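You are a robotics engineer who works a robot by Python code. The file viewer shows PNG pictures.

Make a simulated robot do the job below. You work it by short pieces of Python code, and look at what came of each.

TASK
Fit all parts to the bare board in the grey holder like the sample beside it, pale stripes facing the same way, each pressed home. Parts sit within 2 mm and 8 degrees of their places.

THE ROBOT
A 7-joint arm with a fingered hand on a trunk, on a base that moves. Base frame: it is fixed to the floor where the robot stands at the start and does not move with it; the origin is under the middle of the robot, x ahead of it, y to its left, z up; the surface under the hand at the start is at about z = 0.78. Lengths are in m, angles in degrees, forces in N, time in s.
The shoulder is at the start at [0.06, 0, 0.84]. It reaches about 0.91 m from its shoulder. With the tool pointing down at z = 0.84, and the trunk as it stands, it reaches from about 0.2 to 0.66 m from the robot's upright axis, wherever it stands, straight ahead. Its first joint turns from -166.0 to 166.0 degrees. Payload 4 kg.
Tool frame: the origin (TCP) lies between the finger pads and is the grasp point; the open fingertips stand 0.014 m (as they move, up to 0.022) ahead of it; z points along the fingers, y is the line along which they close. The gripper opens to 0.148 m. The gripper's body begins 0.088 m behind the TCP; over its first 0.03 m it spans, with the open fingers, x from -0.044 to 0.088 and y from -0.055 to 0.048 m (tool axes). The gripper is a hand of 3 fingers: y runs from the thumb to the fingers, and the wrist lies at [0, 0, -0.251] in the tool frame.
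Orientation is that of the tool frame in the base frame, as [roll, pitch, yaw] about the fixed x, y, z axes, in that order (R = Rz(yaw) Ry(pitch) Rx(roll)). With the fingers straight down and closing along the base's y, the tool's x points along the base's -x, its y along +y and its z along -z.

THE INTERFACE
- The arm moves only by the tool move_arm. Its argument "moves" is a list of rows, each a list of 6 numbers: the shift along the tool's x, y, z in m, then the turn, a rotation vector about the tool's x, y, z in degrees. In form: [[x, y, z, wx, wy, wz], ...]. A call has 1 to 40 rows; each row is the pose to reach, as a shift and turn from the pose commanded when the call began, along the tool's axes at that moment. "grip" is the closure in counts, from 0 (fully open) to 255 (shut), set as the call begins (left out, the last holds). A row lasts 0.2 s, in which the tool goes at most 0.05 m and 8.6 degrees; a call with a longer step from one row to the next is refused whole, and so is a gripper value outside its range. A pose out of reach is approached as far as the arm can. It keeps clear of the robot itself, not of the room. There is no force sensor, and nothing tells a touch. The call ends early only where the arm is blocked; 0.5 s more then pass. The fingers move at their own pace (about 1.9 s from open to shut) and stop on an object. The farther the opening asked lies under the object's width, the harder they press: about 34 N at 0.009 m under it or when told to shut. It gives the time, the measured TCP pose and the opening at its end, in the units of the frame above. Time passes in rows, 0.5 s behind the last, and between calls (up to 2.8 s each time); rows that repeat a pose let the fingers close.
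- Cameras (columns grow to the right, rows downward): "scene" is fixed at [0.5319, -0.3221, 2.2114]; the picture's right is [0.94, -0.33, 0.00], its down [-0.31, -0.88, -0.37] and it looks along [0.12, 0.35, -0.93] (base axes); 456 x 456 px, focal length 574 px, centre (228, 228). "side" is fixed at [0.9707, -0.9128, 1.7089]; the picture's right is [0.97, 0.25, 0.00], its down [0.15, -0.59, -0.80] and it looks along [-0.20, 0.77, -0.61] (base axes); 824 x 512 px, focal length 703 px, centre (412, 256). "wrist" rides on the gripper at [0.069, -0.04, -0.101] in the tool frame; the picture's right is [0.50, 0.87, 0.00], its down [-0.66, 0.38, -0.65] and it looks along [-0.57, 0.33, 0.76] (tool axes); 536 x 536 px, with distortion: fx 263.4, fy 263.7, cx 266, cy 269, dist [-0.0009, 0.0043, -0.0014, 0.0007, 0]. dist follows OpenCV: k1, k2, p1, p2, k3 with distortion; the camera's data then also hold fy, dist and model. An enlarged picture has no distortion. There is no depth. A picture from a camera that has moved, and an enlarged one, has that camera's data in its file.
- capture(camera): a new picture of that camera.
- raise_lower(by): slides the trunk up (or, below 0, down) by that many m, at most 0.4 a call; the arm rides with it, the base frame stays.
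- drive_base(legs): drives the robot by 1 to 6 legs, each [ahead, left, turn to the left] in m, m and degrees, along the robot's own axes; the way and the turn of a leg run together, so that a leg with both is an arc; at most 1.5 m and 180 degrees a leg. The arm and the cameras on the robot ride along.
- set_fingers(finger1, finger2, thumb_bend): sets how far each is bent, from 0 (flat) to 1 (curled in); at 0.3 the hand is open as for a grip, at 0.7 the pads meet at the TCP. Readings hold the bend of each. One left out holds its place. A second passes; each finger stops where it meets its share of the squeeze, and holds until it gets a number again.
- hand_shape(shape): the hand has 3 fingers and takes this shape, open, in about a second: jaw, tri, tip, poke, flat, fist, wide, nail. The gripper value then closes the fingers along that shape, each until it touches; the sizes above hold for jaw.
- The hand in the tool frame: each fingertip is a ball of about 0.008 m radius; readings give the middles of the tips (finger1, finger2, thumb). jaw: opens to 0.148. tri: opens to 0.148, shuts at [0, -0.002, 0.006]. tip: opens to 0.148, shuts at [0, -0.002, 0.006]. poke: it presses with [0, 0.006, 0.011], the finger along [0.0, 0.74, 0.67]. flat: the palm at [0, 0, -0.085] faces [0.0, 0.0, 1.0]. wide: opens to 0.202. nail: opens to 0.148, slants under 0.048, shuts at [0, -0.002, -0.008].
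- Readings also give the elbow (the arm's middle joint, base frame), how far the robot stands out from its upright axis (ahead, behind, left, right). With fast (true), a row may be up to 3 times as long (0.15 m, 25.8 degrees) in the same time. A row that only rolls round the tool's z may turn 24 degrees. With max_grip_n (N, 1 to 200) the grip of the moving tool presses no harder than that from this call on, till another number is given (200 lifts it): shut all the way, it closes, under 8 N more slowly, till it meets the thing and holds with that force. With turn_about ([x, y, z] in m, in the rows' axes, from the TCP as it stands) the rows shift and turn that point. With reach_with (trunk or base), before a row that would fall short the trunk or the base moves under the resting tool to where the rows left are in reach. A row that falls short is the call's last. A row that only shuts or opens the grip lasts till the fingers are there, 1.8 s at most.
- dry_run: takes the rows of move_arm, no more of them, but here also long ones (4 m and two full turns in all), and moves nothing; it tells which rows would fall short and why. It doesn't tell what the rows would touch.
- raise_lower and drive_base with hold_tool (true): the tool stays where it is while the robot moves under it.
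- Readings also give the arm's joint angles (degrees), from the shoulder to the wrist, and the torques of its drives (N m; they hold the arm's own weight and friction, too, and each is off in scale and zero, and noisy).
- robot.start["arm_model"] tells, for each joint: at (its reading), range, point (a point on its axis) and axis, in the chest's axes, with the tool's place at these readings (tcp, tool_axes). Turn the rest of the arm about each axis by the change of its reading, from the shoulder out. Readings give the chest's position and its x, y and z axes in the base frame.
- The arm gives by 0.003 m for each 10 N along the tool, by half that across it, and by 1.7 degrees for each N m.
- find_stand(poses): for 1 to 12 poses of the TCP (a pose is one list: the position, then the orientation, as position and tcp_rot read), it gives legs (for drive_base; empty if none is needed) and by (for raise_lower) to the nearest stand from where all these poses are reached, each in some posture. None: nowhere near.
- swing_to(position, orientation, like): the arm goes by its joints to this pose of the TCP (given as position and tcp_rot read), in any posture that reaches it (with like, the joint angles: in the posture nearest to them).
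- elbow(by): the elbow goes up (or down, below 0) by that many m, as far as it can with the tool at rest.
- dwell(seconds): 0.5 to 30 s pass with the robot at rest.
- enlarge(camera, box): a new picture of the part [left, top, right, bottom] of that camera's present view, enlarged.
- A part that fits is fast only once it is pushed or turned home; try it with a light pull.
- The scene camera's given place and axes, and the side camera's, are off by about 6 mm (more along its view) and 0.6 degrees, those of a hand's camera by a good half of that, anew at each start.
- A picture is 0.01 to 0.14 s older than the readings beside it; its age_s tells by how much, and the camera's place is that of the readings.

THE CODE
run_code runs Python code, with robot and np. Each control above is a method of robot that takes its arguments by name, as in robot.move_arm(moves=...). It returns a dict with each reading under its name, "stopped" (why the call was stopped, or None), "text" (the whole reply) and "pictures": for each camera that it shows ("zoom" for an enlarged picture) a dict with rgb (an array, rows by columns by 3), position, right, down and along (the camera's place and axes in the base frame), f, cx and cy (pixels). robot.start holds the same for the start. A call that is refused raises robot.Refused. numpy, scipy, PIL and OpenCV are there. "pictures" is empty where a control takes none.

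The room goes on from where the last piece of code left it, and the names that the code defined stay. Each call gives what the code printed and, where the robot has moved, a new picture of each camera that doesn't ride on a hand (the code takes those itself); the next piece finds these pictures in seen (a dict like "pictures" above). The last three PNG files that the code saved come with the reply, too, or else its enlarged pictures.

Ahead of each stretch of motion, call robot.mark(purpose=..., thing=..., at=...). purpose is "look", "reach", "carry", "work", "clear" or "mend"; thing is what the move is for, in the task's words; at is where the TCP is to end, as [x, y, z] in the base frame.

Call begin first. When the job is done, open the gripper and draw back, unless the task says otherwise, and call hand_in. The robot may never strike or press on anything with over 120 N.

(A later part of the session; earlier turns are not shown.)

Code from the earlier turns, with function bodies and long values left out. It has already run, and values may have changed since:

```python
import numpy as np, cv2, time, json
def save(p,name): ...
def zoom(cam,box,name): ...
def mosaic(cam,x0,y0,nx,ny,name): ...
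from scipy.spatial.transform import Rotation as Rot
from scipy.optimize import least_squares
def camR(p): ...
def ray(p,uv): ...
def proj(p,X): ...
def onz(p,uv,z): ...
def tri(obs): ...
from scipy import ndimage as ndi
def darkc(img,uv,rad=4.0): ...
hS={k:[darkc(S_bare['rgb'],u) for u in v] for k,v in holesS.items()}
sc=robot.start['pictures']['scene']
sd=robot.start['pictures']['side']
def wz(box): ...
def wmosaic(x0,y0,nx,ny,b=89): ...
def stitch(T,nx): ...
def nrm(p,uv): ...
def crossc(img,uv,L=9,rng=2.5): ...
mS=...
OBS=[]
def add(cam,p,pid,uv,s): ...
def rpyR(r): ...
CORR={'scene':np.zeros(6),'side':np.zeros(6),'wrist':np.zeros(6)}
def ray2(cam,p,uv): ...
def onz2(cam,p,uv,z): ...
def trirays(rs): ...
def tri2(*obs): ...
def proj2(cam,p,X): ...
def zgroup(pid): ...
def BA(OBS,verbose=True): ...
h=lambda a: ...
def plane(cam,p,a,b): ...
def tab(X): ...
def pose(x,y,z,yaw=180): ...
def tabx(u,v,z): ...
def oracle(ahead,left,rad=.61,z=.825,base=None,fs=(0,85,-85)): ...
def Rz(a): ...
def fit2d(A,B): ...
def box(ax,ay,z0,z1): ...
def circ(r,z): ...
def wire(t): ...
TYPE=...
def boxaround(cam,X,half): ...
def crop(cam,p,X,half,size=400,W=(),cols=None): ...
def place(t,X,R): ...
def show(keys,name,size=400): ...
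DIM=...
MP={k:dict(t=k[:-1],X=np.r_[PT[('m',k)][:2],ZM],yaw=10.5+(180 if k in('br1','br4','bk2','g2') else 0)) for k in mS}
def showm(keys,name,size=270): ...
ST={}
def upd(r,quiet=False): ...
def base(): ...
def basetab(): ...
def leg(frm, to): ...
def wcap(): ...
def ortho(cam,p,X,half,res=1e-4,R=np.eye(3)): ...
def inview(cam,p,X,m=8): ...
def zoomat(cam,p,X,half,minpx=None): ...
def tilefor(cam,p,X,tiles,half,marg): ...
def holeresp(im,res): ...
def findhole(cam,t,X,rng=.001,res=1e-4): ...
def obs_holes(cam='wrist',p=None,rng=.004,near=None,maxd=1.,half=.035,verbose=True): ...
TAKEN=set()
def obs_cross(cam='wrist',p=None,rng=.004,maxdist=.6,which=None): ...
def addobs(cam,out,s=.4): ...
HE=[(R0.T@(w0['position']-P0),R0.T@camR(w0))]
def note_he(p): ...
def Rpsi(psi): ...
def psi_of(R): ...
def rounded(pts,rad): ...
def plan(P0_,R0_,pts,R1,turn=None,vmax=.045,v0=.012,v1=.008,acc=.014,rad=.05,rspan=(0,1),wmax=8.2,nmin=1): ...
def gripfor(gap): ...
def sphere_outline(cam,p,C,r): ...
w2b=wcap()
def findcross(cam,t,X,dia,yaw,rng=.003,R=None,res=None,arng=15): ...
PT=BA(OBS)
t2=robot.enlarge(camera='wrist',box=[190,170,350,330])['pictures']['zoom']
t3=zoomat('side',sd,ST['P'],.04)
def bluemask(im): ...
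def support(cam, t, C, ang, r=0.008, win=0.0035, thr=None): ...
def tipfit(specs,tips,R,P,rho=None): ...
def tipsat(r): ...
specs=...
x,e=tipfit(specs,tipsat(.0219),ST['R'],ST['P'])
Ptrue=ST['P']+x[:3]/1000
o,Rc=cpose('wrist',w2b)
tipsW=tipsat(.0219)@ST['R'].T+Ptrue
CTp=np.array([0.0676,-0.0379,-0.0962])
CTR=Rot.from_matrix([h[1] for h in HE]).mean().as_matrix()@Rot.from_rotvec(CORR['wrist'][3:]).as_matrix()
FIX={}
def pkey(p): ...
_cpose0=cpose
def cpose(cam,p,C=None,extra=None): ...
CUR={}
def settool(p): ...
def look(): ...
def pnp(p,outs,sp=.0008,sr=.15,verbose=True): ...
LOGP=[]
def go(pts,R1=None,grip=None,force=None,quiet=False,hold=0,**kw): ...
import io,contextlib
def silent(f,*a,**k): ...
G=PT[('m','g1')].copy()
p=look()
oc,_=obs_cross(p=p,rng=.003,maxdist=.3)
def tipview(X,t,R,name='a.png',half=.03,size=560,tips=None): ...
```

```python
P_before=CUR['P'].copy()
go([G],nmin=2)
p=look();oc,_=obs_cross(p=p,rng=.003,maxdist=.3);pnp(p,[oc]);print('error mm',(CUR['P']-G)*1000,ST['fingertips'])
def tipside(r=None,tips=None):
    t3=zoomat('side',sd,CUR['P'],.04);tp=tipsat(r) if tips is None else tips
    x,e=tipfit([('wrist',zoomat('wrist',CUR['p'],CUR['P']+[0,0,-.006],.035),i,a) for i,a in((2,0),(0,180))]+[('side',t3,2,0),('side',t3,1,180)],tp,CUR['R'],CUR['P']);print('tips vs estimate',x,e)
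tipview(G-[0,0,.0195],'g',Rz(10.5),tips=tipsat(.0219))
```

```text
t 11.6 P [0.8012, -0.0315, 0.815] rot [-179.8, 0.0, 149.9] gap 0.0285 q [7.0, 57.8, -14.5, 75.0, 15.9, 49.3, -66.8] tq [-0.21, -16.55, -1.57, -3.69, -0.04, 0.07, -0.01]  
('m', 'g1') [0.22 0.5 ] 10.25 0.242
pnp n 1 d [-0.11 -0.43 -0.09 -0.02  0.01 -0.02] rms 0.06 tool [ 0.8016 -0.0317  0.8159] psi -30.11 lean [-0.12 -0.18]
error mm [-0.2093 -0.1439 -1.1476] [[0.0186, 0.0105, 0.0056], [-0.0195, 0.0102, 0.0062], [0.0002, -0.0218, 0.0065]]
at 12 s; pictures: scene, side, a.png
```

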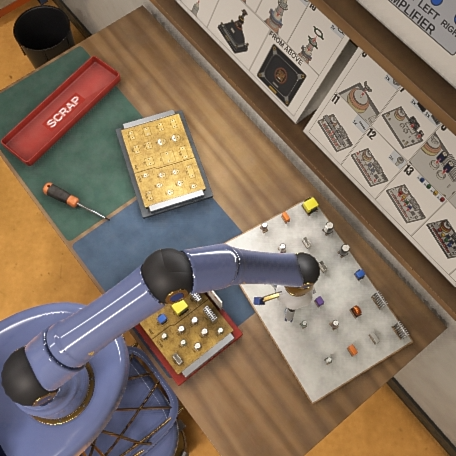

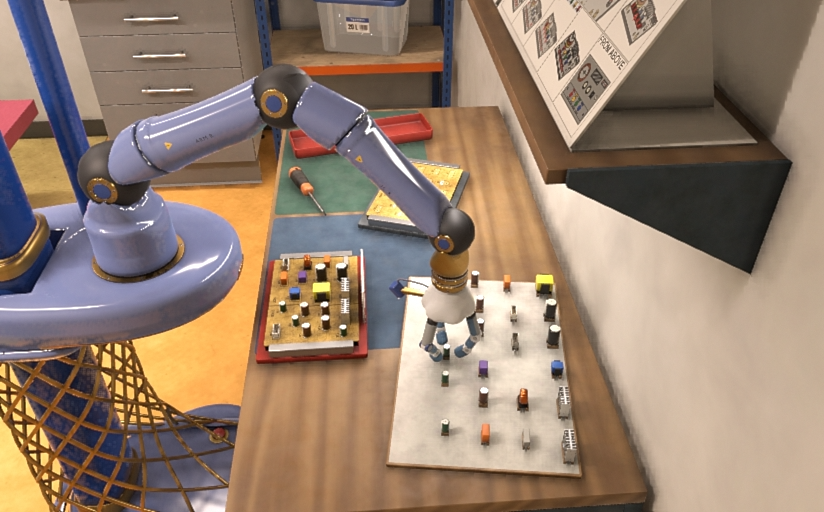

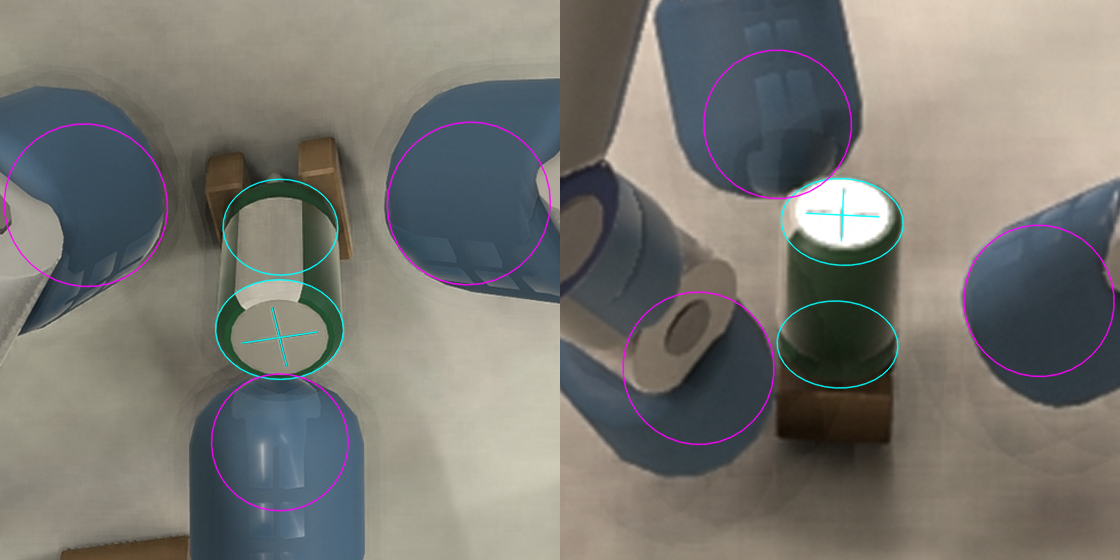

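```python
def capfit(p,t,Xtop,yaw,rng=.003):
    z=zoomat('wrist',p,Xtop-[0,0,.008],.02);r=findcross('wrist',z,Xtop,DIM[t][0],yaw,rng);return r,z
pre=dict(p=CUR['p'],P=CUR['P'].copy(),R=CUR['R'].copy(),z=zoomat('wrist',CUR['p'],G-[0,0,.008],.02),side=zoomat('side',sd,G-[0,0,.01],.03))
r=upd(robot.move_arm(moves=[[0]*6],grip=255,max_grip_n=7));print(r['fingertips'],r['bend'])
p=look();FIX[pkey(p)]=cpose('wrist',pre['p']);settool(p)
c,z=capfit(p,'g',G,10.5);print((c[0]-G)*1000,c[1:])
tipview(G-[0,0,.0195],'g',Rz(10.5))
```

```text
t 12.9 P [0.8012, -0.0313, 0.8151] rot [-179.8, 0.1, 149.9] gap 0.0109 q [7.0, 57.8, -14.5, 75.0, 15.9, 49.2, -66.7] tq [-0.2, -16.65, -1.42, -3.52, -0.06, 0.07, 0.01]  
[[0.0103, 0.0059, 0.0049], [-0.0114, 0.0058, 0.0047], [0.0008, -0.0113, 0.0052]] [0.68, 0.68, 0.67]
[0.3263 0.5174 0.    ] (np.float64(6.25), np.float32(0.25197542))
at 13 s; pictures: scene, side, a.png
```

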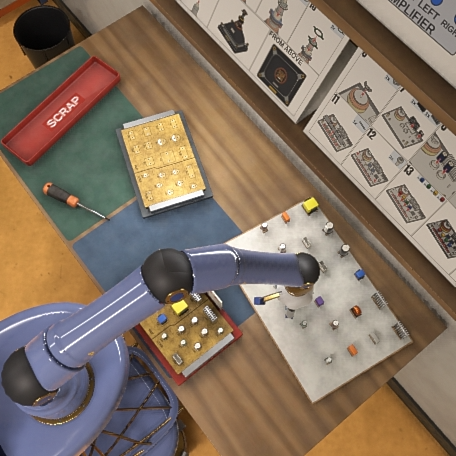

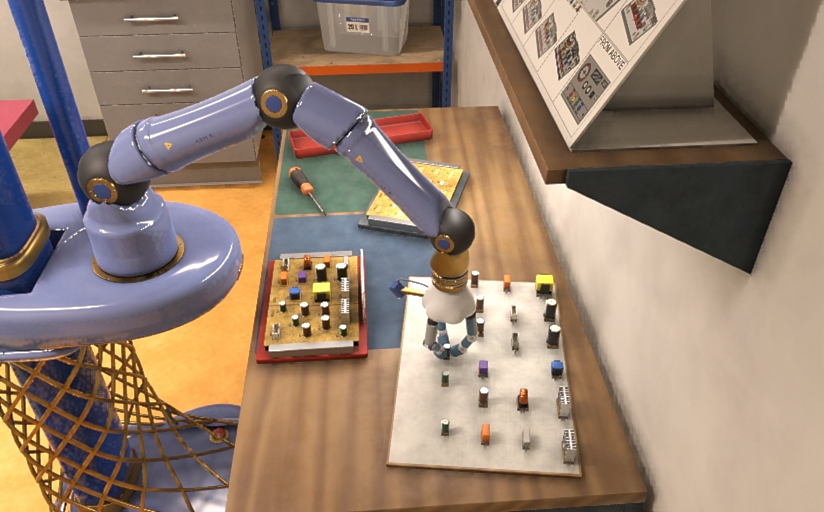

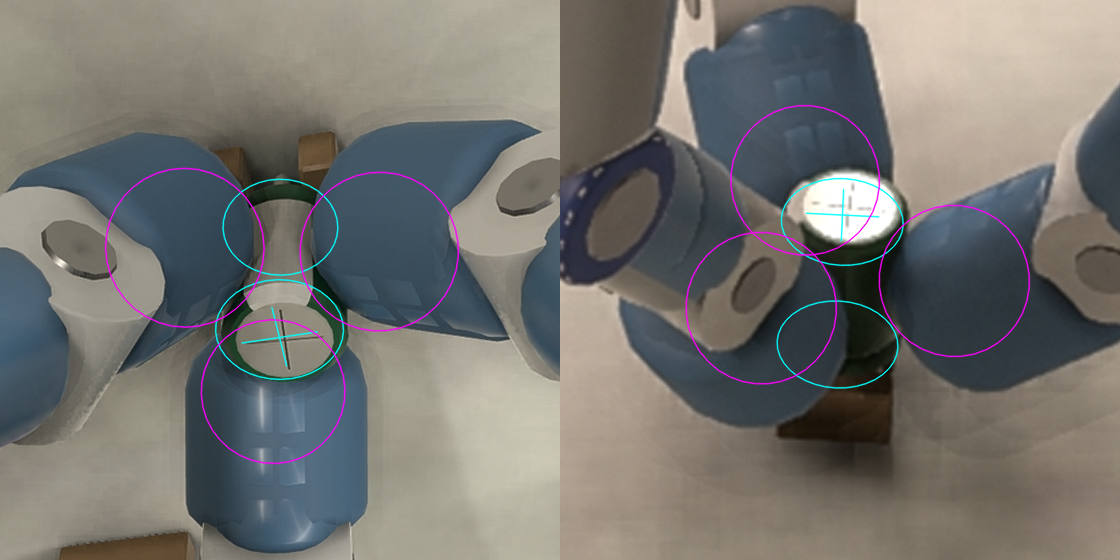

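```python
zs=zoomat('side',sd,CUR['P']+[0,0,.02],.07);save(zs,'a.png');print(proj2('side',zs,CUR['P']))
```

```text
[[415.9047 309.1109]]
at 13 s; pictures: a.png
```

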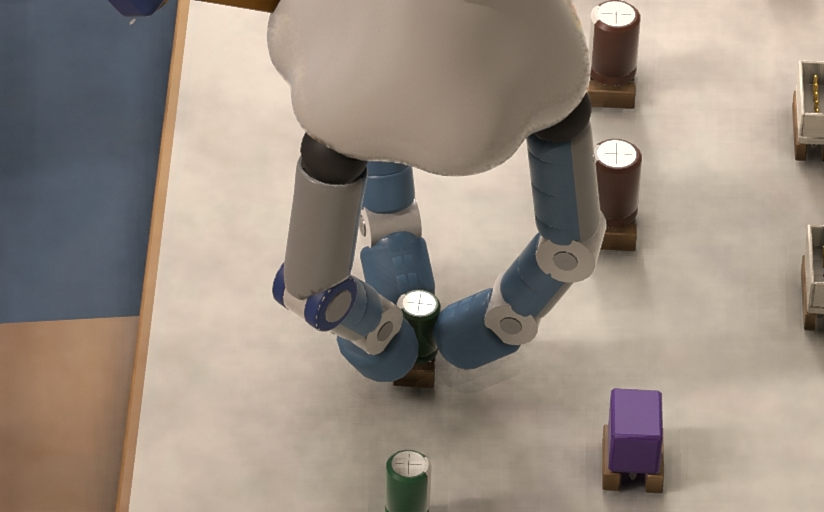

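```python
def onfinger(uv,dirdeg,w):
    o,d=ray2('side',zs,uv);e=Rz(dirdeg)[:,0];n=Rz(dirdeg)[:,1];t=(w-(o-CUR['P'])@n)/(d@n);X=o+t*d-CUR['P'];return np.round([X@e*1000,X[2]*1000],1)
print('f2',onfinger((510,326),0,-.009),onfinger((565,261),0,-.0095),onfinger((560,122),0,0))
print('th',onfinger((384,332),240,.009),onfinger((337,308),240,.0105))
```

```text
f2 [30.   9.3] [45. 40.] [39.6 84.5]
th [24.2 14.2] [46.5 40.9]
at 13 s; pictures: none, as the robot has not moved
```

```python
PL={k:(PT[('h',k,0)]+PT[('h',k,1)])/2 for k in hS};ZB=PL['R1'][2]
BY=float(np.degrees(np.arctan2(*sum((PT[('h',k,0)]-PT[('h',k,1)])*np.linalg.norm(PT[('h',k,0)]-PT[('h',k,1)]) for k in hS if TYPE[k] not in('g','br','bk'))[1::-1]))-90);print(BY,ZB)
def fingerpts(r0):
    a=[np.array([r0+16*t,-5.5+7.5*t,8.5+1.3*min(1,t*2.5)]) for t in np.linspace(0,1,7)]
    b=[np.array([r0+18+(39-r0*.5-18)*t,9+31*t,9.5]) for t in np.linspace(0,1,7)]
    return np.array(a+b)
def sdf(t,Q):
    d=DIM[t]
    if t in('g','br','bk'): e=np.c_[np.hypot(Q[:,0],Q[:,1])-d[0]/2,Q[:,2]-d[2]]
    else: e=np.c_[abs(Q[:,0])-d[0]/2,abs(Q[:,1])-d[1]/2,Q[:,2]-d[2]]
    return np.linalg.norm(np.clip(e,0,None),axis=1)+np.minimum(e.max(1),0)
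# grip: tool origin in the part's frame (mm, for psi=0), released tip radii (f1,f2,thumb), TCP height over the part's underside
GR={'g':(0,(18,18,18),19.5),'br':(0,(19.5,)*3,25),'bk':(0,(22.5,)*3,34),
    'R':(-7,(18,18,18),14.5),'CX':(-4.5,(19,19,19),17.5),'CN':(-6,(19,19,19),14.5),'K':(-3.5,(21,21,18),16),'L':(-4,(20,20,20),21),'T11':(-6,(24,24,17),17.5),'T10':(-9,(31,31,21),25),'HS':(-9,(21,21,22),29)}
def clearance(k,rel,placed,detail=False):
    oy,rs,hz=GR[TYPE[k]];Rr=Rz(rel);best=(99,None)
    pts=[]
    for a,r0 in zip((150,30,270),rs):
        f=fingerpts(r0);pts.append(np.c_[(np.outer(f[:,0],Rz(a)[:,0])+[0,oy,0])@Rr.T+np.outer(f[:,1]+hz,[0,0,1]),f[:,2]])
    pts=np.vstack(pts)
    for n in placed:
        if n==k: continue
        off=Rz(-BY)@(PL[n]-PL[k])*1000;c=(sdf(TYPE[n],pts[:,:3]-off)-pts[:,3]).min()
        if c<best[0]: best=(round(float(c),1),n)
    return best
def report(order):
    for i,k in enumerate(order):
        if TYPE[k] in('g','br','bk'):
            cs=[(clearance(k,a,order[:i]),a) for a in range(-100,20,5)];b=max(cs,key=lambda c:c[0][0]);print(k,'best',b,'at -40:',clearance(k,-40,order[:i]))
        else: print(k,'0:',clearance(k,0,order[:i]),'180:',clearance(k,180,order[:i]))
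report(['C17','C18','C19','C15','C16','C13','C14','K8','CX4','R1','L2','CN20','CN5','CX3','T11','T10','HS12','HS9','C7','C6'])
print();report(['C17','CN20','R1','CN5','K8','CX4','CX3','C18','C19','T11','L2','T10','HS12','HS9','C15','C16','C13','C14','C7','C6'])
```

```text
-0.8048183882313253 0.8120285704481658
C17 best ((99, None), -100) at -40: (99, None)
C18 best ((24.6, 'C17'), -30) at -40: (19.5, 'C17')
C19 best ((65.8, 'C17'), -50) at -40: (60.1, 'C17')
C15 best ((7.1, 'C17'), -75) at -40: (-6.1, 'C17')
C16 best ((14.8, 'C15'), -85) at -40: (-2.6, 'C17')
C13 best ((11.3, 'C15'), -45) at -40: (10.6, 'C16')
C14 best ((8.5, 'C15'), 5) at -40: (-6.5, 'C13')
K8 0: (41.3, 'C15') 180: (56.0, 'C18')
CX4 0: (-6.8, 'K8') 180: (-5.8, 'K8')
R1 0: (56.1, 'K8') 180: (42.5, 'K8')
L2 0: (-5.4, 'K8') 180: (12.2, 'CX4')
CN20 0: (-6.1, 'C17') 180: (5.1, 'C18')
CN5 0: (-11.9, 'CX4') 180: (-7.1, 'L2')
CX3 0: (-7.2, 'L2') 180: (-9.5, 'L2')
T11 0: (3.7, 'C18') 180: (-3.6, 'K8')
T10 0: (-7.2, 'C13') 180: (0.8, 'T11')
HS12 0: (-4.5, 'C13') 180: (0.5, 'C14')
HS9 0: (-9.4, 'HS12') 180: (-6.4, 'T10')
C7 best ((7.4, 'CX3'), -55) at -40: (2.1, 'L2')
C6 best ((3.6, 'T10'), -50) at -40: (0.9, 'T10')

C17 best ((99, None), -100) at -40: (99, None)
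CN20 0: (-6.1, 'C17') 180: (14.0, 'C17')
R1 0: (99, None) 180: (99, None)
CN5 0: (75.3, 'R1') 180: (75.2, 'R1')
K8 0: (9.0, 'CN5') 180: (20.9, 'CN5')
CX4 0: (-6.8, 'K8') 180: (-5.8, 'K8')
CX3 0: (-1.0, 'R1') 180: (-1.0, 'R1')
C18 best ((16.6, 'C17'), -45) at -40: (16.3, 'CN20')
C19 best ((65.8, 'C17'), -50) at -40: (60.1, 'C17')
T11 0: (3.7, 'C18') 180: (-3.6, 'K8')
L2 0: (-5.4, 'K8') 180: (-2.1, 'CX3')
T10 0: (-0.4, 'T11') 180: (0.8, 'T11')
HS12 0: (-2.0, 'C19') 180: (20.4, 'T10')
HS9 0: (-9.4, 'HS12') 180: (-6.4, 'T10')
C15 best ((1.1, 'T10'), -65) at -40: (-6.1, 'C17')
C16 best ((11.7, 'CN20'), -80) at -40: (-2.6, 'C17')
C13 best ((-1.2, 'C15'), 0) at -40: (-12.1, 'HS12')
C14 best ((-0.7, 'C16'), -90) at -40: (-6.5, 'C13')
C7 best ((7.4, 'CX3'), -55) at -40: (2.1, 'L2')
C6 best ((3.6, 'T10'), -50) at -40: (0.9, 'T10')
at 13 s; pictures: none, as the robot has not moved
```

```python
def fingerpts(r0):
    a=[np.array([r0+14*t,-5.3+6.5*t,8.0+1.7*min(1,t*2.5)]) for t in np.linspace(0,1,7)]
    b=[np.array([r0+17.5+(39-r0*.5-17.5)*t,9.3+31*t,8.5]) for t in np.linspace(0,1,7)]
    return np.array(a+b)
def fingerW(rs,P,R):
    out=[]
    for a,r0 in zip((30,150,270),rs):
        for q in fingerpts(r0): out.append((P+R@np.array([q[0]*np.cos(np.radians(a)),q[0]*np.sin(np.radians(a)),-q[1]])/1000,q[2]/1000))
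    return out
F=fingerW((13,13,13),CUR['P'],CUR['R']);zw=zoomat('wrist',CUR['p'],CUR['P'],.05)
save(np.hstack([crop(c,z,CUR['P'],.05,700,[sphere_outline(c,z,q,r) for i,(q,r) in enumerate(F) if i%14 in(0,3,6,7,13)]) for c,z in(('wrist',zw),('side',zs))]),'a.png')
```

```text
at 13 s; pictures: a.png
```

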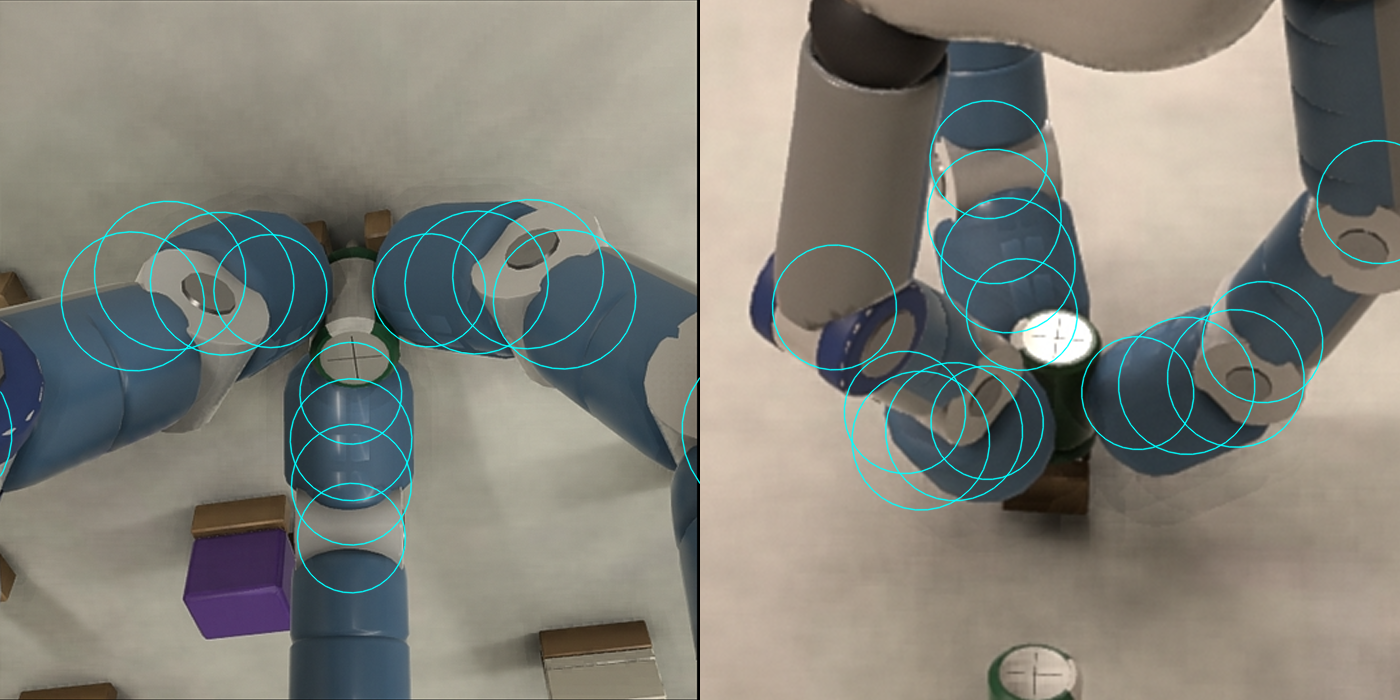

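```python
def fingerpts(r0,thumb=False):
    A,B,J=((r0+2,-5,9.7),(r0+8.5,6,9.7),(r0+12,14,8.5)) if thumb else ((r0+3,-5.3,9.7),(r0+13,2,9.7),(r0+17.5,9.3,8.5))
    return np.vstack([[r0,-5.3,8],np.linspace(A,B,6),np.linspace(J,(39+r0*.5,40,9),7)])
REL=2.5
def gripgeom(t,mode,yf=None):
    a,b=DIM[t][0]/2,DIM[t][1]/2;B=7.0   # effective ball radius under load
    if t in('g','br','bk'): return dict(yc=0,r=(a+B,)*3)
    if t=='L': a,b=6.5,11.5
    if mode=='A2': a,b=b,a
    if mode in('A','A2'):
        rf=(a+B)/.866;yc=rf/2-yf;return dict(yc=yc,r=(rf,rf,b+B-yc))
    rf=yf;yc=rf/2-B-a;return dict(yc=yc,r=(rf,rf,a+B-yc))
HZ={'g':19.5,'br':25,'bk':35,'R':14,'CX':18,'CN':14.5,'K':16.5,'L':25,'T11':17.5,'T10':25,'HS':30}
OPT={}
for t in DIM:
    if t in('g','br','bk'): OPT[t]=[('C',a,None) for a in range(-100,20,5)];continue
    yfs={'R':(1,5),'CX':(3,6),'CN':(2,6),'K':(3,5.5),'L':(4.5,),'T11':(4,),'T10':(6,8),'HS':(-1,5,10)}[t]
    OPT[t]=[('A',a,y) for a in(0,180) for y in yfs]
    if t in('K','T11','T10'): OPT[t]+=[('A2',a,{'K':4,'T11':3.5,'T10':5}[t]) for a in(90,-90)]
    if t in('R','CX','CN','HS','T10'): OPT[t]+=[('B',a,{'HS':14,'T10':11.5}.get(t,10.5)) for a in(90,-90)]
def optpts(t,o,hz=None):
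    g=gripgeom(t,o[0],o[2]);pts=[]
    for i,(a,r0) in enumerate(zip((150,30,270),g['r'])):
        f=fingerpts(r0+1+REL,i==2);pts.append(np.c_[(np.outer(f[:,0],Rz(a)[:,0])-[0,g['yc'],0])@Rz(o[1]).T+np.outer(f[:,1]+(hz or HZ[t]),[0,0,1]),f[:,2]])
    return np.vstack(pts)
def sdf(t,Q):
    d=DIM[t]
    def bx(a,b,h): e=np.c_[abs(Q[:,0])-a/2,abs(Q[:,1])-b/2,Q[:,2]-h];return np.linalg.norm(np.clip(e,0,None),axis=1)+np.minimum(e.max(1),0)
    if t in('g','br','bk'):
        e=np.c_[np.hypot(Q[:,0],Q[:,1])-d[0]/2,Q[:,2]-d[2]];return np.linalg.norm(np.clip(e,0,None),axis=1)+np.minimum(e.max(1),0)
    return bx(*d)
names=list(PL);CM={}
for k in names:
    for o in OPT[TYPE[k]]:
        pts=optpts(TYPE[k],o);CM[k,o]={n:float((sdf(TYPE[n],pts[:,:3]-Rz(-BY)@(PL[n]-PL[k])*1000)-pts[:,3]).min()) for n in names if n!=k}
def bestopt(k,placed,modes):
    return max(((min([CM[k,o][n] for n in placed if n!=k]+[30]),o) for o in OPT[TYPE[k]] if o[0] in modes),key=lambda e:e[0])
def solve(modes):
    rem=list(names);out=[]
    while rem:
        c,o,k=max((bestopt(k,rem,modes)+(k,) for k in rem),key=lambda e:e[0]);rem.remove(k);out.append((k,o,round(c,1)))
    return out[::-1]
for modes in(('C','A'),('C','A','A2'),('C','A','A2','B')):
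    s=solve(modes);print(modes,min(e[2] for e in s));print(s)
```

```text
('C', 'A') -4.2
[('T11', ('A', 0, 4), 30), ('T10', ('A', 180, 8), 3.2), ('HS9', ('A', 0, -1), -4.2), ('K8', ('A', 180, 3), 13.3), ('CX4', ('A', 180, 6), -2.8), ('R1', ('A', 180, 1), 30), ('CX3', ('A', 0, 6), 1.3), ('CN5', ('A', 180, 2), 16.0), ('L2', ('A', 180, 4.5), 2.2), ('HS12', ('A', 0, -1), 27.4), ('C13', ('C', 5, None), 2.3), ('C19', ('C', -5, None), 10.1), ('C14', ('C', -90, None), 2.6), ('C15', ('C', 0, None), 3.5), ('C17', ('C', -25, None), 8.8), ('C18', ('C', -10, None), 7.1), ('C7', ('C', -50, None), 8.2), ('C6', ('C', -45, None), 8.4), ('CN20', ('A', 180, 6), 14.3), ('C16', ('C', -75, None), 10.7)]
('C', 'A', 'A2') 1.3
[('R1', ('A', 0, 1), 30), ('CX3', ('A', 0, 6), 1.3), ('CX4', ('A', 0, 3), 30), ('K8', ('A2', 90, 4), 14.7), ('CN5', ('A', 180, 2), 16.0), ('L2', ('A', 180, 4.5), 2.2), ('T11', ('A', 0, 4), 14.1), ('HS9', ('A', 0, -1), 30), ('T10', ('A2', -90, 5), 3.7), ('HS12', ('A', 0, -1), 27.4), ('C13', ('C', 5, None), 2.3), ('C19', ('C', -5, None), 10.1), ('C14', ('C', -90, None), 2.6), ('C15', ('C', 0, None), 3.5), ('C17', ('C', -25, None), 8.8), ('C18', ('C', -10, None), 7.1), ('C7', ('C', -50, None), 8.2), ('C6', ('C', -45, None), 8.4), ('CN20', ('A', 180, 6), 14.3), ('C16', ('C', -75, None), 10.7)]
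('C', 'A', 'A2', 'B') 3.1
[('CX4', ('A', 0, 3), 30), ('K8', ('A2', 90, 4), 14.7), ('T11', ('A', 0, 4), 14.1), ('HS9', ('A', 0, -1), 30), ('T10', ('A2', -90, 5), 3.7), ('C13', ('C', 0, None), 5.4), ('C14', ('C', 5, None), 13.8), ('C19', ('C', -65, None), 14.8), ('HS12', ('B', -90, 14), 3.1), ('C15', ('C', 0, None), 3.5), ('L2', ('A', 180, 4.5), 16.0), ('CX3', ('B', 90, 10.5), 4.2), ('CN5', ('B', -90, 10.5), 4.8), ('R1', ('B', 90, 10.5), 5.6), ('C17', ('C', -25, None), 8.8), ('C18', ('C', -10, None), 7.1), ('C7', ('C', -50, None), 8.2), ('C6', ('C', -45, None), 8.4), ('CN20', ('A', 180, 6), 14.3), ('C16', ('C', -75, None), 10.7)]
at 13 s; pictures: none, as the robot has not moved
```

```python
import random
idx={k:i for i,k in enumerate(names)}
CA={k:(np.array([[CM[k,o].get(n,99) for n in names] for o in OPT[TYPE[k]]]),np.array([{'C':0,'A':0,'A2':.15,'B':.6}[o[0]] for o in OPT[TYPE[k]]])) for k in names}
def evalorder(order,show=False):
    tot=0;mask=np.zeros(20,bool);out=[]
    for i,k in enumerate(order):
        M,pen=CA[k];c=np.minimum(M[:,mask].min(1),30) if mask.any() else np.full(len(M),30.)
        cost=np.exp(-c/2.5)+pen;j=cost.argmin();tot+=cost[j];mask[idx[k]]=True;out.append((k,OPT[TYPE[k]][j],round(float(c[j]),1)))
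    near=[TYPE[k] in('g','br') for k in order];tot+=.1*sum(1 for i in range(1,20) if near[i] and not near[i-1])
    tot+=.004*sum(i for i in range(20) if near[i])
    return out if show else tot
random.seed(1);bests=[]
for rep in range(4):
    o=names[:];random.shuffle(o);first=['C17','C18'][rep%2];o.remove(first);o=[first]+o;c=evalorder(o);bo,bc=o,c
    for it in range(9000):
        T=.3*(1-it/9000)**3+1e-4;n=o[:];k=n.pop(random.randrange(1,20));n.insert(random.randrange(1,20),k);cn=evalorder(n)
        if cn<c or random.random()<np.exp((c-cn)/T): o,c=n,cn
        if c<bc: bo,bc=o,c
    bests.append((bc,bo));print(round(bc,2),evalorder(bo,True))
```

```text
2.9 [('C17', ('C', -100, None), 30.0), ('C16', ('C', -85, None), 14.6), ('C19', ('C', -55, None), 30.0), ('C13', ('C', 10, None), 27.9), ('C15', ('C', -90, None), 12.2), ('C14', ('C', 5, None), 11.4), ('C18', ('C', 0, None), 14.5), ('CX4', ('A', 0, 3), 30.0), ('K8', ('A2', 90, 4), 14.7), ('CN5', ('A', 180, 2), 16.0), ('T11', ('A', 0, 4), 5.7), ('T10', ('A', 180, 8), 3.2), ('R1', ('A', 0, 1), 30.0), ('L2', ('A', 180, 4.5), 8.5), ('CX3', ('B', 90, 10.5), 4.2), ('HS12', ('A', 180, -1), 3.9), ('C7', ('C', -50, None), 8.2), ('C6', ('C', -20, None), 9.1), ('HS9', ('B', 90, 14), 1.6), ('CN20', ('A', 180, 6), 9.3)]
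2.92 [('C18', ('C', -100, None), 30.0), ('C19', ('C', -100, None), 30.0), ('C17', ('C', -90, None), 24.9), ('C16', ('C', -85, None), 14.6), ('C13', ('C', 10, None), 27.9), ('C14', ('C', 0, None), 13.3), ('C15', ('C', -85, None), 8.5), ('HS12', ('A', 180, -1), 3.9), ('CX4', ('A', 0, 3), 30.0), ('K8', ('A2', 90, 4), 14.7), ('T11', ('A', 0, 4), 5.7), ('CN5', ('A', 180, 2), 16.0), ('T10', ('A', 180, 8), 3.2), ('R1', ('A', 0, 1), 30.0), ('CN20', ('A', 180, 6), 9.3), ('L2', ('A', 180, 4.5), 8.5), ('CX3', ('B', 90, 10.5), 4.2), ('C7', ('C', -50, None), 8.2), ('C6', ('C', -20, None), 9.1), ('HS9', ('B', 90, 14), 1.6)]
2.9 [('C17', ('C', -100, None), 30.0), ('C19', ('C', -100, None), 30.0), ('C16', ('C', -85, None), 14.6), ('C13', ('C', 10, None), 27.9), ('C15', ('C', -90, None), 12.2), ('C18', ('C', 0, None), 14.5), ('C14', ('C', 5, None), 11.4), ('HS12', ('A', 180, -1), 3.9), ('CX4', ('A', 0, 3), 30.0), ('K8', ('A2', 90, 4), 14.7), ('CN20', ('A', 180, 6), 9.3), ('T11', ('A', 0, 4), 5.7), ('R1', ('A', 0, 1), 30.0), ('CN5', ('A', 180, 2), 16.0), ('L2', ('A', 180, 4.5), 8.5), ('CX3', ('B', 90, 10.5), 4.2), ('T10', ('A', 180, 8), 3.2), ('C7', ('C', -50, None), 8.2), ('C6', ('C', -20, None), 9.1), ('HS9', ('B', 90, 14), 1.6)]
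2.92 [('C18', ('C', -100, None), 30.0), ('C17', ('C', -90, None), 24.9), ('C19', ('C', -100, None), 30.0), ('C16', ('C', -85, None), 14.6), ('C13', ('C', 10, None), 27.9), ('C14', ('C', 0, None), 13.3), ('C15', ('C', -85, None), 8.5), ('CX4', ('A', 0, 3), 30.0), ('K8', ('A2', 90, 4), 14.7), ('HS12', ('A', 180, -1), 3.9), ('T11', ('A', 0, 4), 5.7), ('R1', ('A', 0, 1), 30.0), ('CN5', ('A', 180, 2), 16.0), ('L2', ('A', 180, 4.5), 8.5), ('CN20', ('A', 180, 6), 9.3), ('T10', ('A', 180, 8), 3.2), ('CX3', ('B', 90, 10.5), 4.2), ('C7', ('C', -50, None), 8.2), ('C6', ('C', -20, None), 9.1), ('HS9', ('B', 90, 14), 1.6)]
at 13 s; pictures: none, as the robot has not moved
```

```python
ZM=PT[('m','g1')][2]-.0195
for k in mS: MP[k]['X']=np.r_[PT[('m',k)][:2],ZM]
HAND={}
def sethand(t,X,R): HAND.update(t=t,X=CUR['R'].T@(X-CUR['P']),R=CUR['R'].T@R)
def handpose(): return CUR['P']+CUR['R']@HAND['X'],CUR['R']@HAND['R']
def toolfor(X,Rp):
    R=Rp@HAND['R'].T;return X-R@HAND['X'],R
sethand('g',np.r_[G[:2]+[.0002,.0002],ZM],Rz(6.25));TAKEN.add('g1')
Pt,Rt=toolfor(PL['C18']+[0,0,.011],Rz(BY))
robot.mark(purpose='carry',thing='green capacitor C18',at=[float(a) for a in Pt-[0,0,.011]])
go([np.r_[CUR['P'][:2],.875],np.r_[Pt[:2],.875],Pt],Rt,rspan=(.1,.85),rad=.035,v1=.005)
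p=look();oh,_=obs_holes(p=p,rng=.003,near=PL['C18'],maxd=.1);pnp(p,[oh]);print('err',(CUR['P']-Pt)*1000,ST['fingertips'])
def pins(t):
    s={'g':3.15,'br':3.85,'bk':5,'R':10,'CX':8,'CN':8,'K':6,'L':9,'T10':12,'T11':7,'HS':14}[t];e=np.array([1.,0,0]) if t in('g','br','bk') else np.array([0,1.,0]);return [e*s,-e*s]
PINL=6.0
def boardview(k,name='a.png',half=.02,size=520,cams=('wrist','side','scene')):
    X,R=handpose();t=HAND['t'];W=place(t,X,R)+[np.array([q,q-[0,0,PINL]])/1000@R.T+X for q in pins(t)];n=len(W)
    W+=[circ(1.5,0)/1000+PT[('h',k,i)] for i in(0,1)];c=(X+PL[k])/2+[0,0,.004];ims=[]
    for cam in cams:
        z=zoomat(cam,{'wrist':CUR['p'],'side':sd,'scene':sc}[cam],c,half*1.1);ims.append(crop(cam,z,c,half,size,W,[(0,255,255)]*n+[(255,0,0)]*2))
    save(np.hstack(ims),name)
boardview('C18');save(p,'b.png')
```

```text
t 16.6 P [0.5634, 0.4273, 0.8404] rot [-180.0, 0.1, 143.2] gap 0.0118 q [-45.9, 58.3, -15.4, 68.4, 15.9, 55.3, -6.2] tq [-0.58, -17.32, -1.44, -3.5, 0.03, 0.0, -0.05]  
wrist holes 9 / 21 offset [-2.22    1.1303] sd [0.3452 0.5339] area 7.44 tiles 9
pnp n 9 d [ 1.26 -1.42  1.02  0.02 -0.04  0.1 ] rms 0.42 tool [0.5648 0.4266 0.8427] psi -36.69 lean [ 0.15 -0.01]
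err [ 1.1445 -0.6387  1.3546] [[0.0103, 0.0059, 0.0049], [-0.0114, 0.0058, 0.0047], [0.0008, -0.0113, 0.0052]]
at 17 s; pictures: scene, side, a.png, b.png
```

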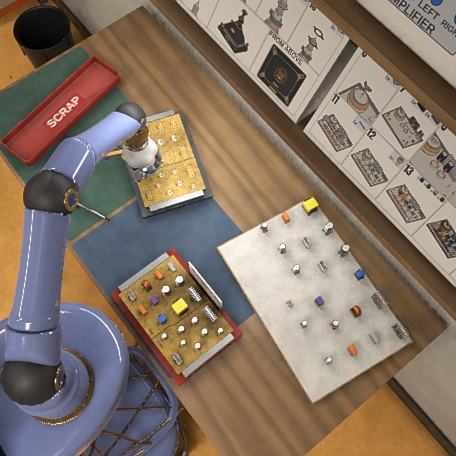

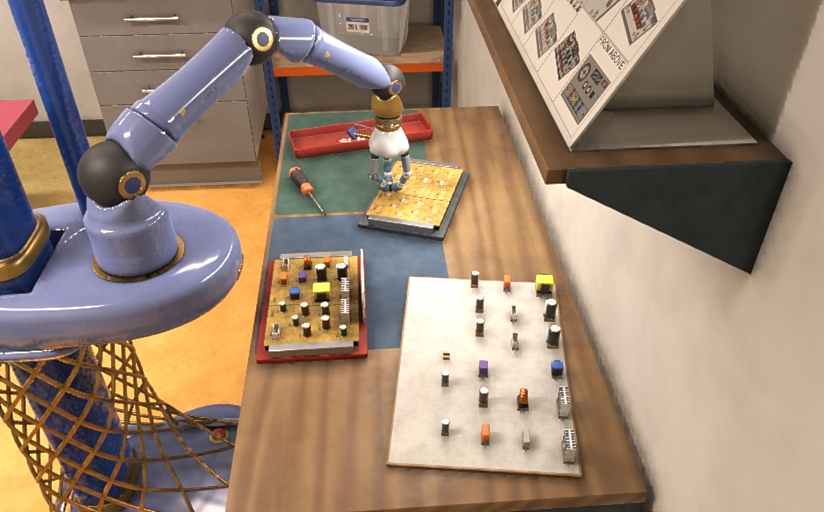

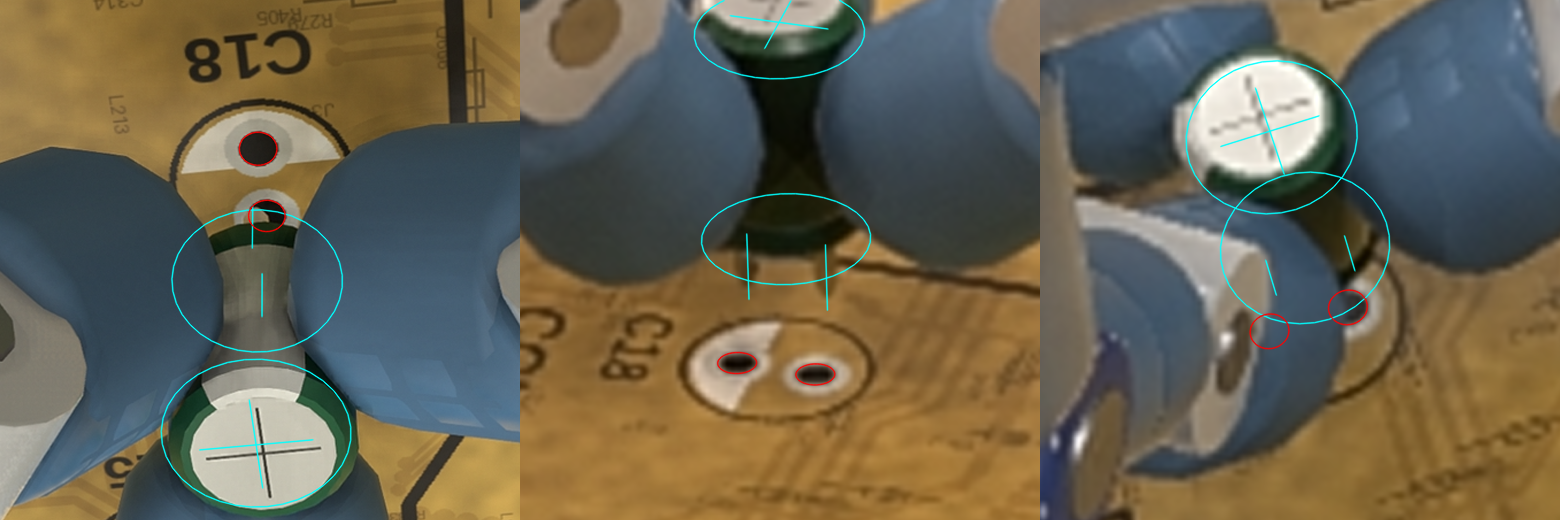

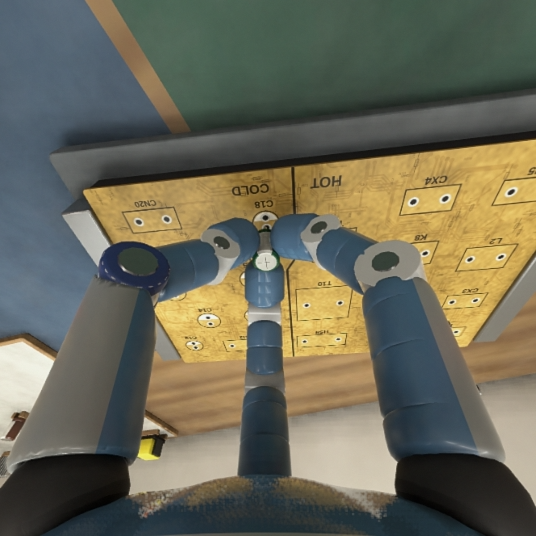

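```python
from scipy.spatial import ConvexHull
from scipy.optimize import minimize
def rbox(ax,ay,z0,z1,r):
    if r<.05: return np.array([[sx*ax/2,sy*ay/2,z] for z in(z0,z1) for sx in(-1,1) for sy in(-1,1)],float)
    a=np.radians([0,30,60,90]);S=np.array([[np.cos(e)*np.cos(b),np.cos(e)*np.sin(b),np.sin(e)] for e in a for b in a])
    return np.vstack([(S*r+[ax/2-r,ay/2-r,(z1-z0)/2-r])*[sx,sy,sz]+[0,0,(z0+z1)/2] for sx in(-1,1) for sy in(-1,1) for sz in(-1,1)])
def rect(ax,ay,z): return np.array([[-ax/2,-ay/2,z],[ax/2,-ay/2,z],[ax/2,ay/2,z],[-ax/2,ay/2,z],[-ax/2,-ay/2,z]])
CAPM={'g':(6.45,.77,1.4),'br':(7.95,.78,1.6),'bk':(10.93,.79,2.0)}
def model(t):
    d=DIM[t]
    if t in CAPM:
        r,f,c=CAPM[t];return [np.vstack([circ(r,0.2)[:-1],circ(r,d[2]-c-.3)[:-1],circ(r-c*.45,d[2]-.5)[:-1]])],[circ(r*f,d[2])]
    return MODELS[t]
MODELS={}
def resample(C,step):
    out=[];tn=[]
    s=np.r_[0,np.cumsum(np.linalg.norm(np.diff(C,axis=0),axis=1))]
    for a in np.arange(step/2,s[-1],step):
        i=min(np.searchsorted(s,a)-1,len(C)-2);f=(a-s[i])/(s[i+1]-s[i]+1e-12);out.append(C[i]*(1-f)+C[i+1]*f);tn.append((C[i+1]-C[i])/(s[i+1]-s[i]+1e-12))
    return np.array(out),np.array(tn)
def outlines(cam,z,t,X,R):
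    pieces,curves=model(t);Hs=[];out=[]
    for V in pieces:
        q=proj2(cam,z,V/1000@R.T+X);hv=ConvexHull(q).vertices;Hs.append(q[hv].astype(np.float32));out.append(V[np.r_[hv,hv[0]]])
    res=[];o,Rc=cpose(cam,z);sc_=z['f']/((X-o)@Rc)[2]/1000
    for i,C in enumerate(out+list(curves)):
        Q,T=resample(C,.6);ok=np.ones(len(Q),bool)
        if i<len(out) and len(out)>1:
            q=proj2(cam,z,Q/1000@R.T+X)
            for j,H in enumerate(Hs):
                if j!=i:
                    ol=R.T@(o-X)*1000;eq=ConvexHull(pieces[j]).equations;D=ol-Q;D/=np.linalg.norm(D,axis=1)[:,None]
                    num=-(Q@eq[:,:3].T+eq[:,3]-.15);den=D@eq[:,:3].T;tt=num/np.where(abs(den)<1e-9,1e-9,den)
                    tin=np.where(den<0,tt,-1e9).max(1);tout=np.where(den>0,tt,1e9).min(1);ok&=~((tin<tout)&(tout>0))
        res.append((Q[ok],T[ok]))
    return np.vstack([r[0] for r in res]),np.vstack([r[1] for r in res])
def fingerspheres():
    tp=np.array(ST['fingertips']);out=[]
    for i,a in enumerate((30,150,270)):
        e=Rz(a)[:,0];r0=tp[i]@e*1000+.8
        for q in fingerpts(r0,i==2): out.append(np.r_[CUR['P']+CUR['R']@(e*q[0]+[0,0,-q[1]+tp[i][2]*1000-5.3])/1000,q[2]/1000])
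    return np.array(out)
def fitpart(t,X,R,cams=('wrist','side','scene'),sig=(1.,1.,1.2,3,3,5),rng=2.2,pics=None,cross=True,name='a.png',size=500,fingers=True,extra=None,verbose=True,half=None,seed=0):
    rs=np.random.RandomState(seed);H=DIM[t][2];c0=np.array([0,0,H/2]);half=half or max(DIM[t])/1000*.62+.006
    pics=pics or {c:zoomat(c,{'wrist':CUR.get('p'),'side':sd,'scene':sc}[c],X+R@c0/1000,half*1.15) for c in cams}
    FS=fingerspheres() if fingers else None;X0,R0_=X.copy(),R.copy();sig=np.array(sig,float);x=np.zeros(6)
    def pose(x): Rn=Rot.from_rotvec(np.radians(x[3:])).as_matrix()@R0_;return X0+R0_@c0/1000+x[:3]/1000-Rn@c0/1000,Rn
    CR=[]
    if cross and t in CAPM:
        for c,z in pics.items():
            Xt=X+R@[0,0,H/1000];r=findcross(c,z,Xt,DIM[t][0],0,.0025,R=R,arng=12.5)
            if r is not None and r[2]>{'wrist':.09,'scene':.09,'side':.07}[c]:
                e=R@Rz(r[1])[:,0]*.003;CR.append((c,z,proj2(c,z,[r[0],r[0]+e,r[0]+np.cross(R[:,2],e)]),{'wrist':1.,'scene':.5,'side':.3}[c]))
    for it,rg in enumerate((rng,1.,.7)):
        Xc,Rc_=pose(x);PR=[];JJ=[];used={};ss=np.arange(-rg-.3,rg+.31,.04)
        for c,z in pics.items():
            Q,T=outlines(c,z,t,Xc,Rc_);W=Q/1000@Rc_.T+Xc;o,Rcam=cpose(c,z);q=proj2(c,z,W);tq=proj2(c,z,W+T@Rc_.T*1e-4)-q;tq/=np.linalg.norm(tq,axis=1)[:,None]+1e-12;n=np.c_[tq[:,1],-tq[:,0]]
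            s=z['f']/((W-o)@Rcam)[:,2]/1000;ok=np.ones(len(W),bool);D=W-o;L=np.linalg.norm(D,axis=1);D/=L[:,None]
            if FS is not None:
                al=(FS[:,:3]-o)@D.T;dd=np.sqrt(np.clip((np.linalg.norm(FS[:,:3]-o,axis=1)**2)[:,None]-al**2,0,None));ok&=~((dd<FS[:,3:]-.0008)&(al<L+.003)).any(0)
            im=z['rgb'].astype(np.float32);G=q[:,None,None,:]+n[:,None,None,:]*(ss[None,:,None,None]*s[:,None,None,None])+tq[:,None,None,:]*(np.array([-.25,0,.25])[None,None,:,None]*s[:,None,None,None])-.5
            ok&=(q>4).all(1)&(q[:,0]<im.shape[1]-4)&(q[:,1]<im.shape[0]-4)
            pr=np.stack([ndi.map_coordinates(im[...,k],[G[...,1],G[...,0]],order=1,mode='nearest').mean(2) for k in range(3)],-1)
            g=np.linalg.norm(ndi.gaussian_filter1d(np.sqrt(pr+5),2.0 if c=='wrist' else 3.,axis=1,order=1),axis=2)/.04;g=g/(g.max(1,keepdims=True)+1.5)
            if t!='T11' and FS is not None:
                bl=((pr[...,2]-pr[...,0])/(pr.sum(2)+30)>.06)&(pr[...,1]>pr[...,0]*1.08)&(pr[...,2]>pr[...,1]);m=len(ss)//2;ok&=~(bl[:,m-8:m+9].mean(1)>.9)
                if it>0:
                    al2=(dd<FS[:,3:]+.002)&(al<L+.003);ok&=~(bl[:,m-10:m+11].any(1)&al2.any(0))
            J=np.stack([((proj2(c,z,Q/1000@pose(x+dx)[1].T+pose(x+dx)[0])-q)*n).sum(1)/s/.01 for dx in np.eye(6)*.01],1)
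            PR.append(g[ok]*{'wrist':1.,'side':.6,'scene':.5}[c]);JJ.append(J[ok]);used[c]=(W,ok)
        PR=np.vstack(PR);JJ=np.vstack(JJ)
        def crres(x):
            Xn,Rn=pose(x);out=[]
            for c,z,uv,w in CR:
                o,Rcam=cpose(c,z);s=z['f']/((Xn-o)@Rcam)[2]/1000;e=(proj2(c,z,np.array([[0,0,H],[3,0,H],[0,3,H]])/1000@Rn.T+Xn)-uv)/s
                d1=uv[1]-uv[0];d2=uv[2]-uv[0];cr=lambda a,b:(a[0]*b[1]-a[1]*b[0])/np.linalg.norm(b)
                out+=[e[0,0]*w/.07,e[0,1]*w/.07,cr(e[1]-e[0],d1)*w/.035,cr(e[2]-e[0],d2)*w/.035]
            if extra: out+=list(extra(Xn,Rn))
            return np.array(out)
        r0=crres(x);Jc=np.stack([(crres(x+dx)-r0)/.01 for dx in np.eye(6)*.01],1) if len(r0) else np.zeros((0,6))
        def score(Dx,P):
            k=np.clip((Dx@JJ.T-ss[0])/.04,0,len(ss)-1.001);i=k.astype(int);f=k-i;ar=np.arange(len(P));e=(P[ar,i]*(1-f)+P[ar,i+1]*f).sum(1)
            return e*1.5-.5*(((x+Dx)/sig)**2).sum(1)-(4*(np.sqrt(1+((r0+Dx@Jc.T)/2)**2)-1)).sum(1)
        mu=np.zeros(6);Cv=np.diag((np.minimum(sig,[1,1,1,4,4,5])*(.8 if it==0 else .25))**2)
        for gen in range(30):
            P=ndi.gaussian_filter1d(PR,max(.3,(5 if it==0 else 2)*(1-gen/18)),axis=1) if gen<19 else PR
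            Dx=rs.multivariate_normal(mu,Cv,700);el=Dx[np.argsort(-score(Dx,P))[:60]];Cv=.55*(el-mu).T@(el-mu)/60+.45*Cv;mu=el.mean(0)
        x=x+mu
    X,R=pose(x)
    if verbose: print('fit',t,'d',x.round(2),'n',{c:int(v[1].sum()) for c,v in used.items()},'cross',[c[0] for c in CR],'res',crres(x).round(1),'yaw',round(np.degrees(np.arctan2(R[1,0],R[0,0])),2),'tilt',np.degrees(R[:2,2]).round(2))
    LASTFIT.update(t=t,X=X,R=R,pics=pics,used=used,half=half)
    if name: drawfit(name,size)
    return X,R
LASTFIT={}
def drawfit(name='a.png',size=500,k=None,ret=False):
    F=LASTFIT;t,X,R=F['t'],F['X'],F['R'];ims=[]
    for c,z in F['pics'].items():
        Q,_=outlines(c,z,t,X,R);W=Q/1000@R.T+X;ok=F['used'][c][1];ok=np.resize(ok,len(W));cen=X+R@[0,0,DIM[t][2]/2000-.004]
        Ls=[np.array([q+[0,0,0],q-[0,0,PINL]])/1000@R.T+X for q in pins(t)];cols=[(255,255,0)]*2
        if t in CAPM: Ls+=place(t,X,R)[2:];cols+=[(0,255,255)]*2
        if k: Ls+=[circ(1.5,0)/1000+PT[('h',k,i)] for i in(0,1)];cols+=[(255,0,0)]*2
        im=crop(c,z,cen,F['half'],size,Ls,cols);uv=proj2(c,z,cen)[0];o,Rc=cpose(c,z);s=size/2/(F['half']*z['f']/((cen-o)@Rc)[2])
        for q,g in zip((proj2(c,z,W)-uv)*s+size/2-.5,ok): cv2.circle(im,tuple(np.round(q*16).astype(int).tolist()),18,(0,255,255) if g else (255,0,255),-1,cv2.LINE_AA,4)
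        ims.append(im)
    if ret: return np.hstack(ims)
    save(np.hstack(ims),name)
t0=time.time();X,R=fitpart('g',*handpose());drawfit(k='C18');print((X-PL['C18'])*1000,time.time()-t0)
```

```text
fit g d [-0.59  0.5   1.61 -0.31  0.94  0.24] n {'wrist': 109, 'side': 121, 'scene': 115} cross ['wrist', 'scene'] res [-0.   1.3  0.1  0.3 -0.1  0.3 -0.5 -0.2] yaw -0.09 tilt [0.65 0.15]
[ 0.4861 -0.1408 13.968 ] 3.5246686935424805
at 17 s; pictures: a.png
```

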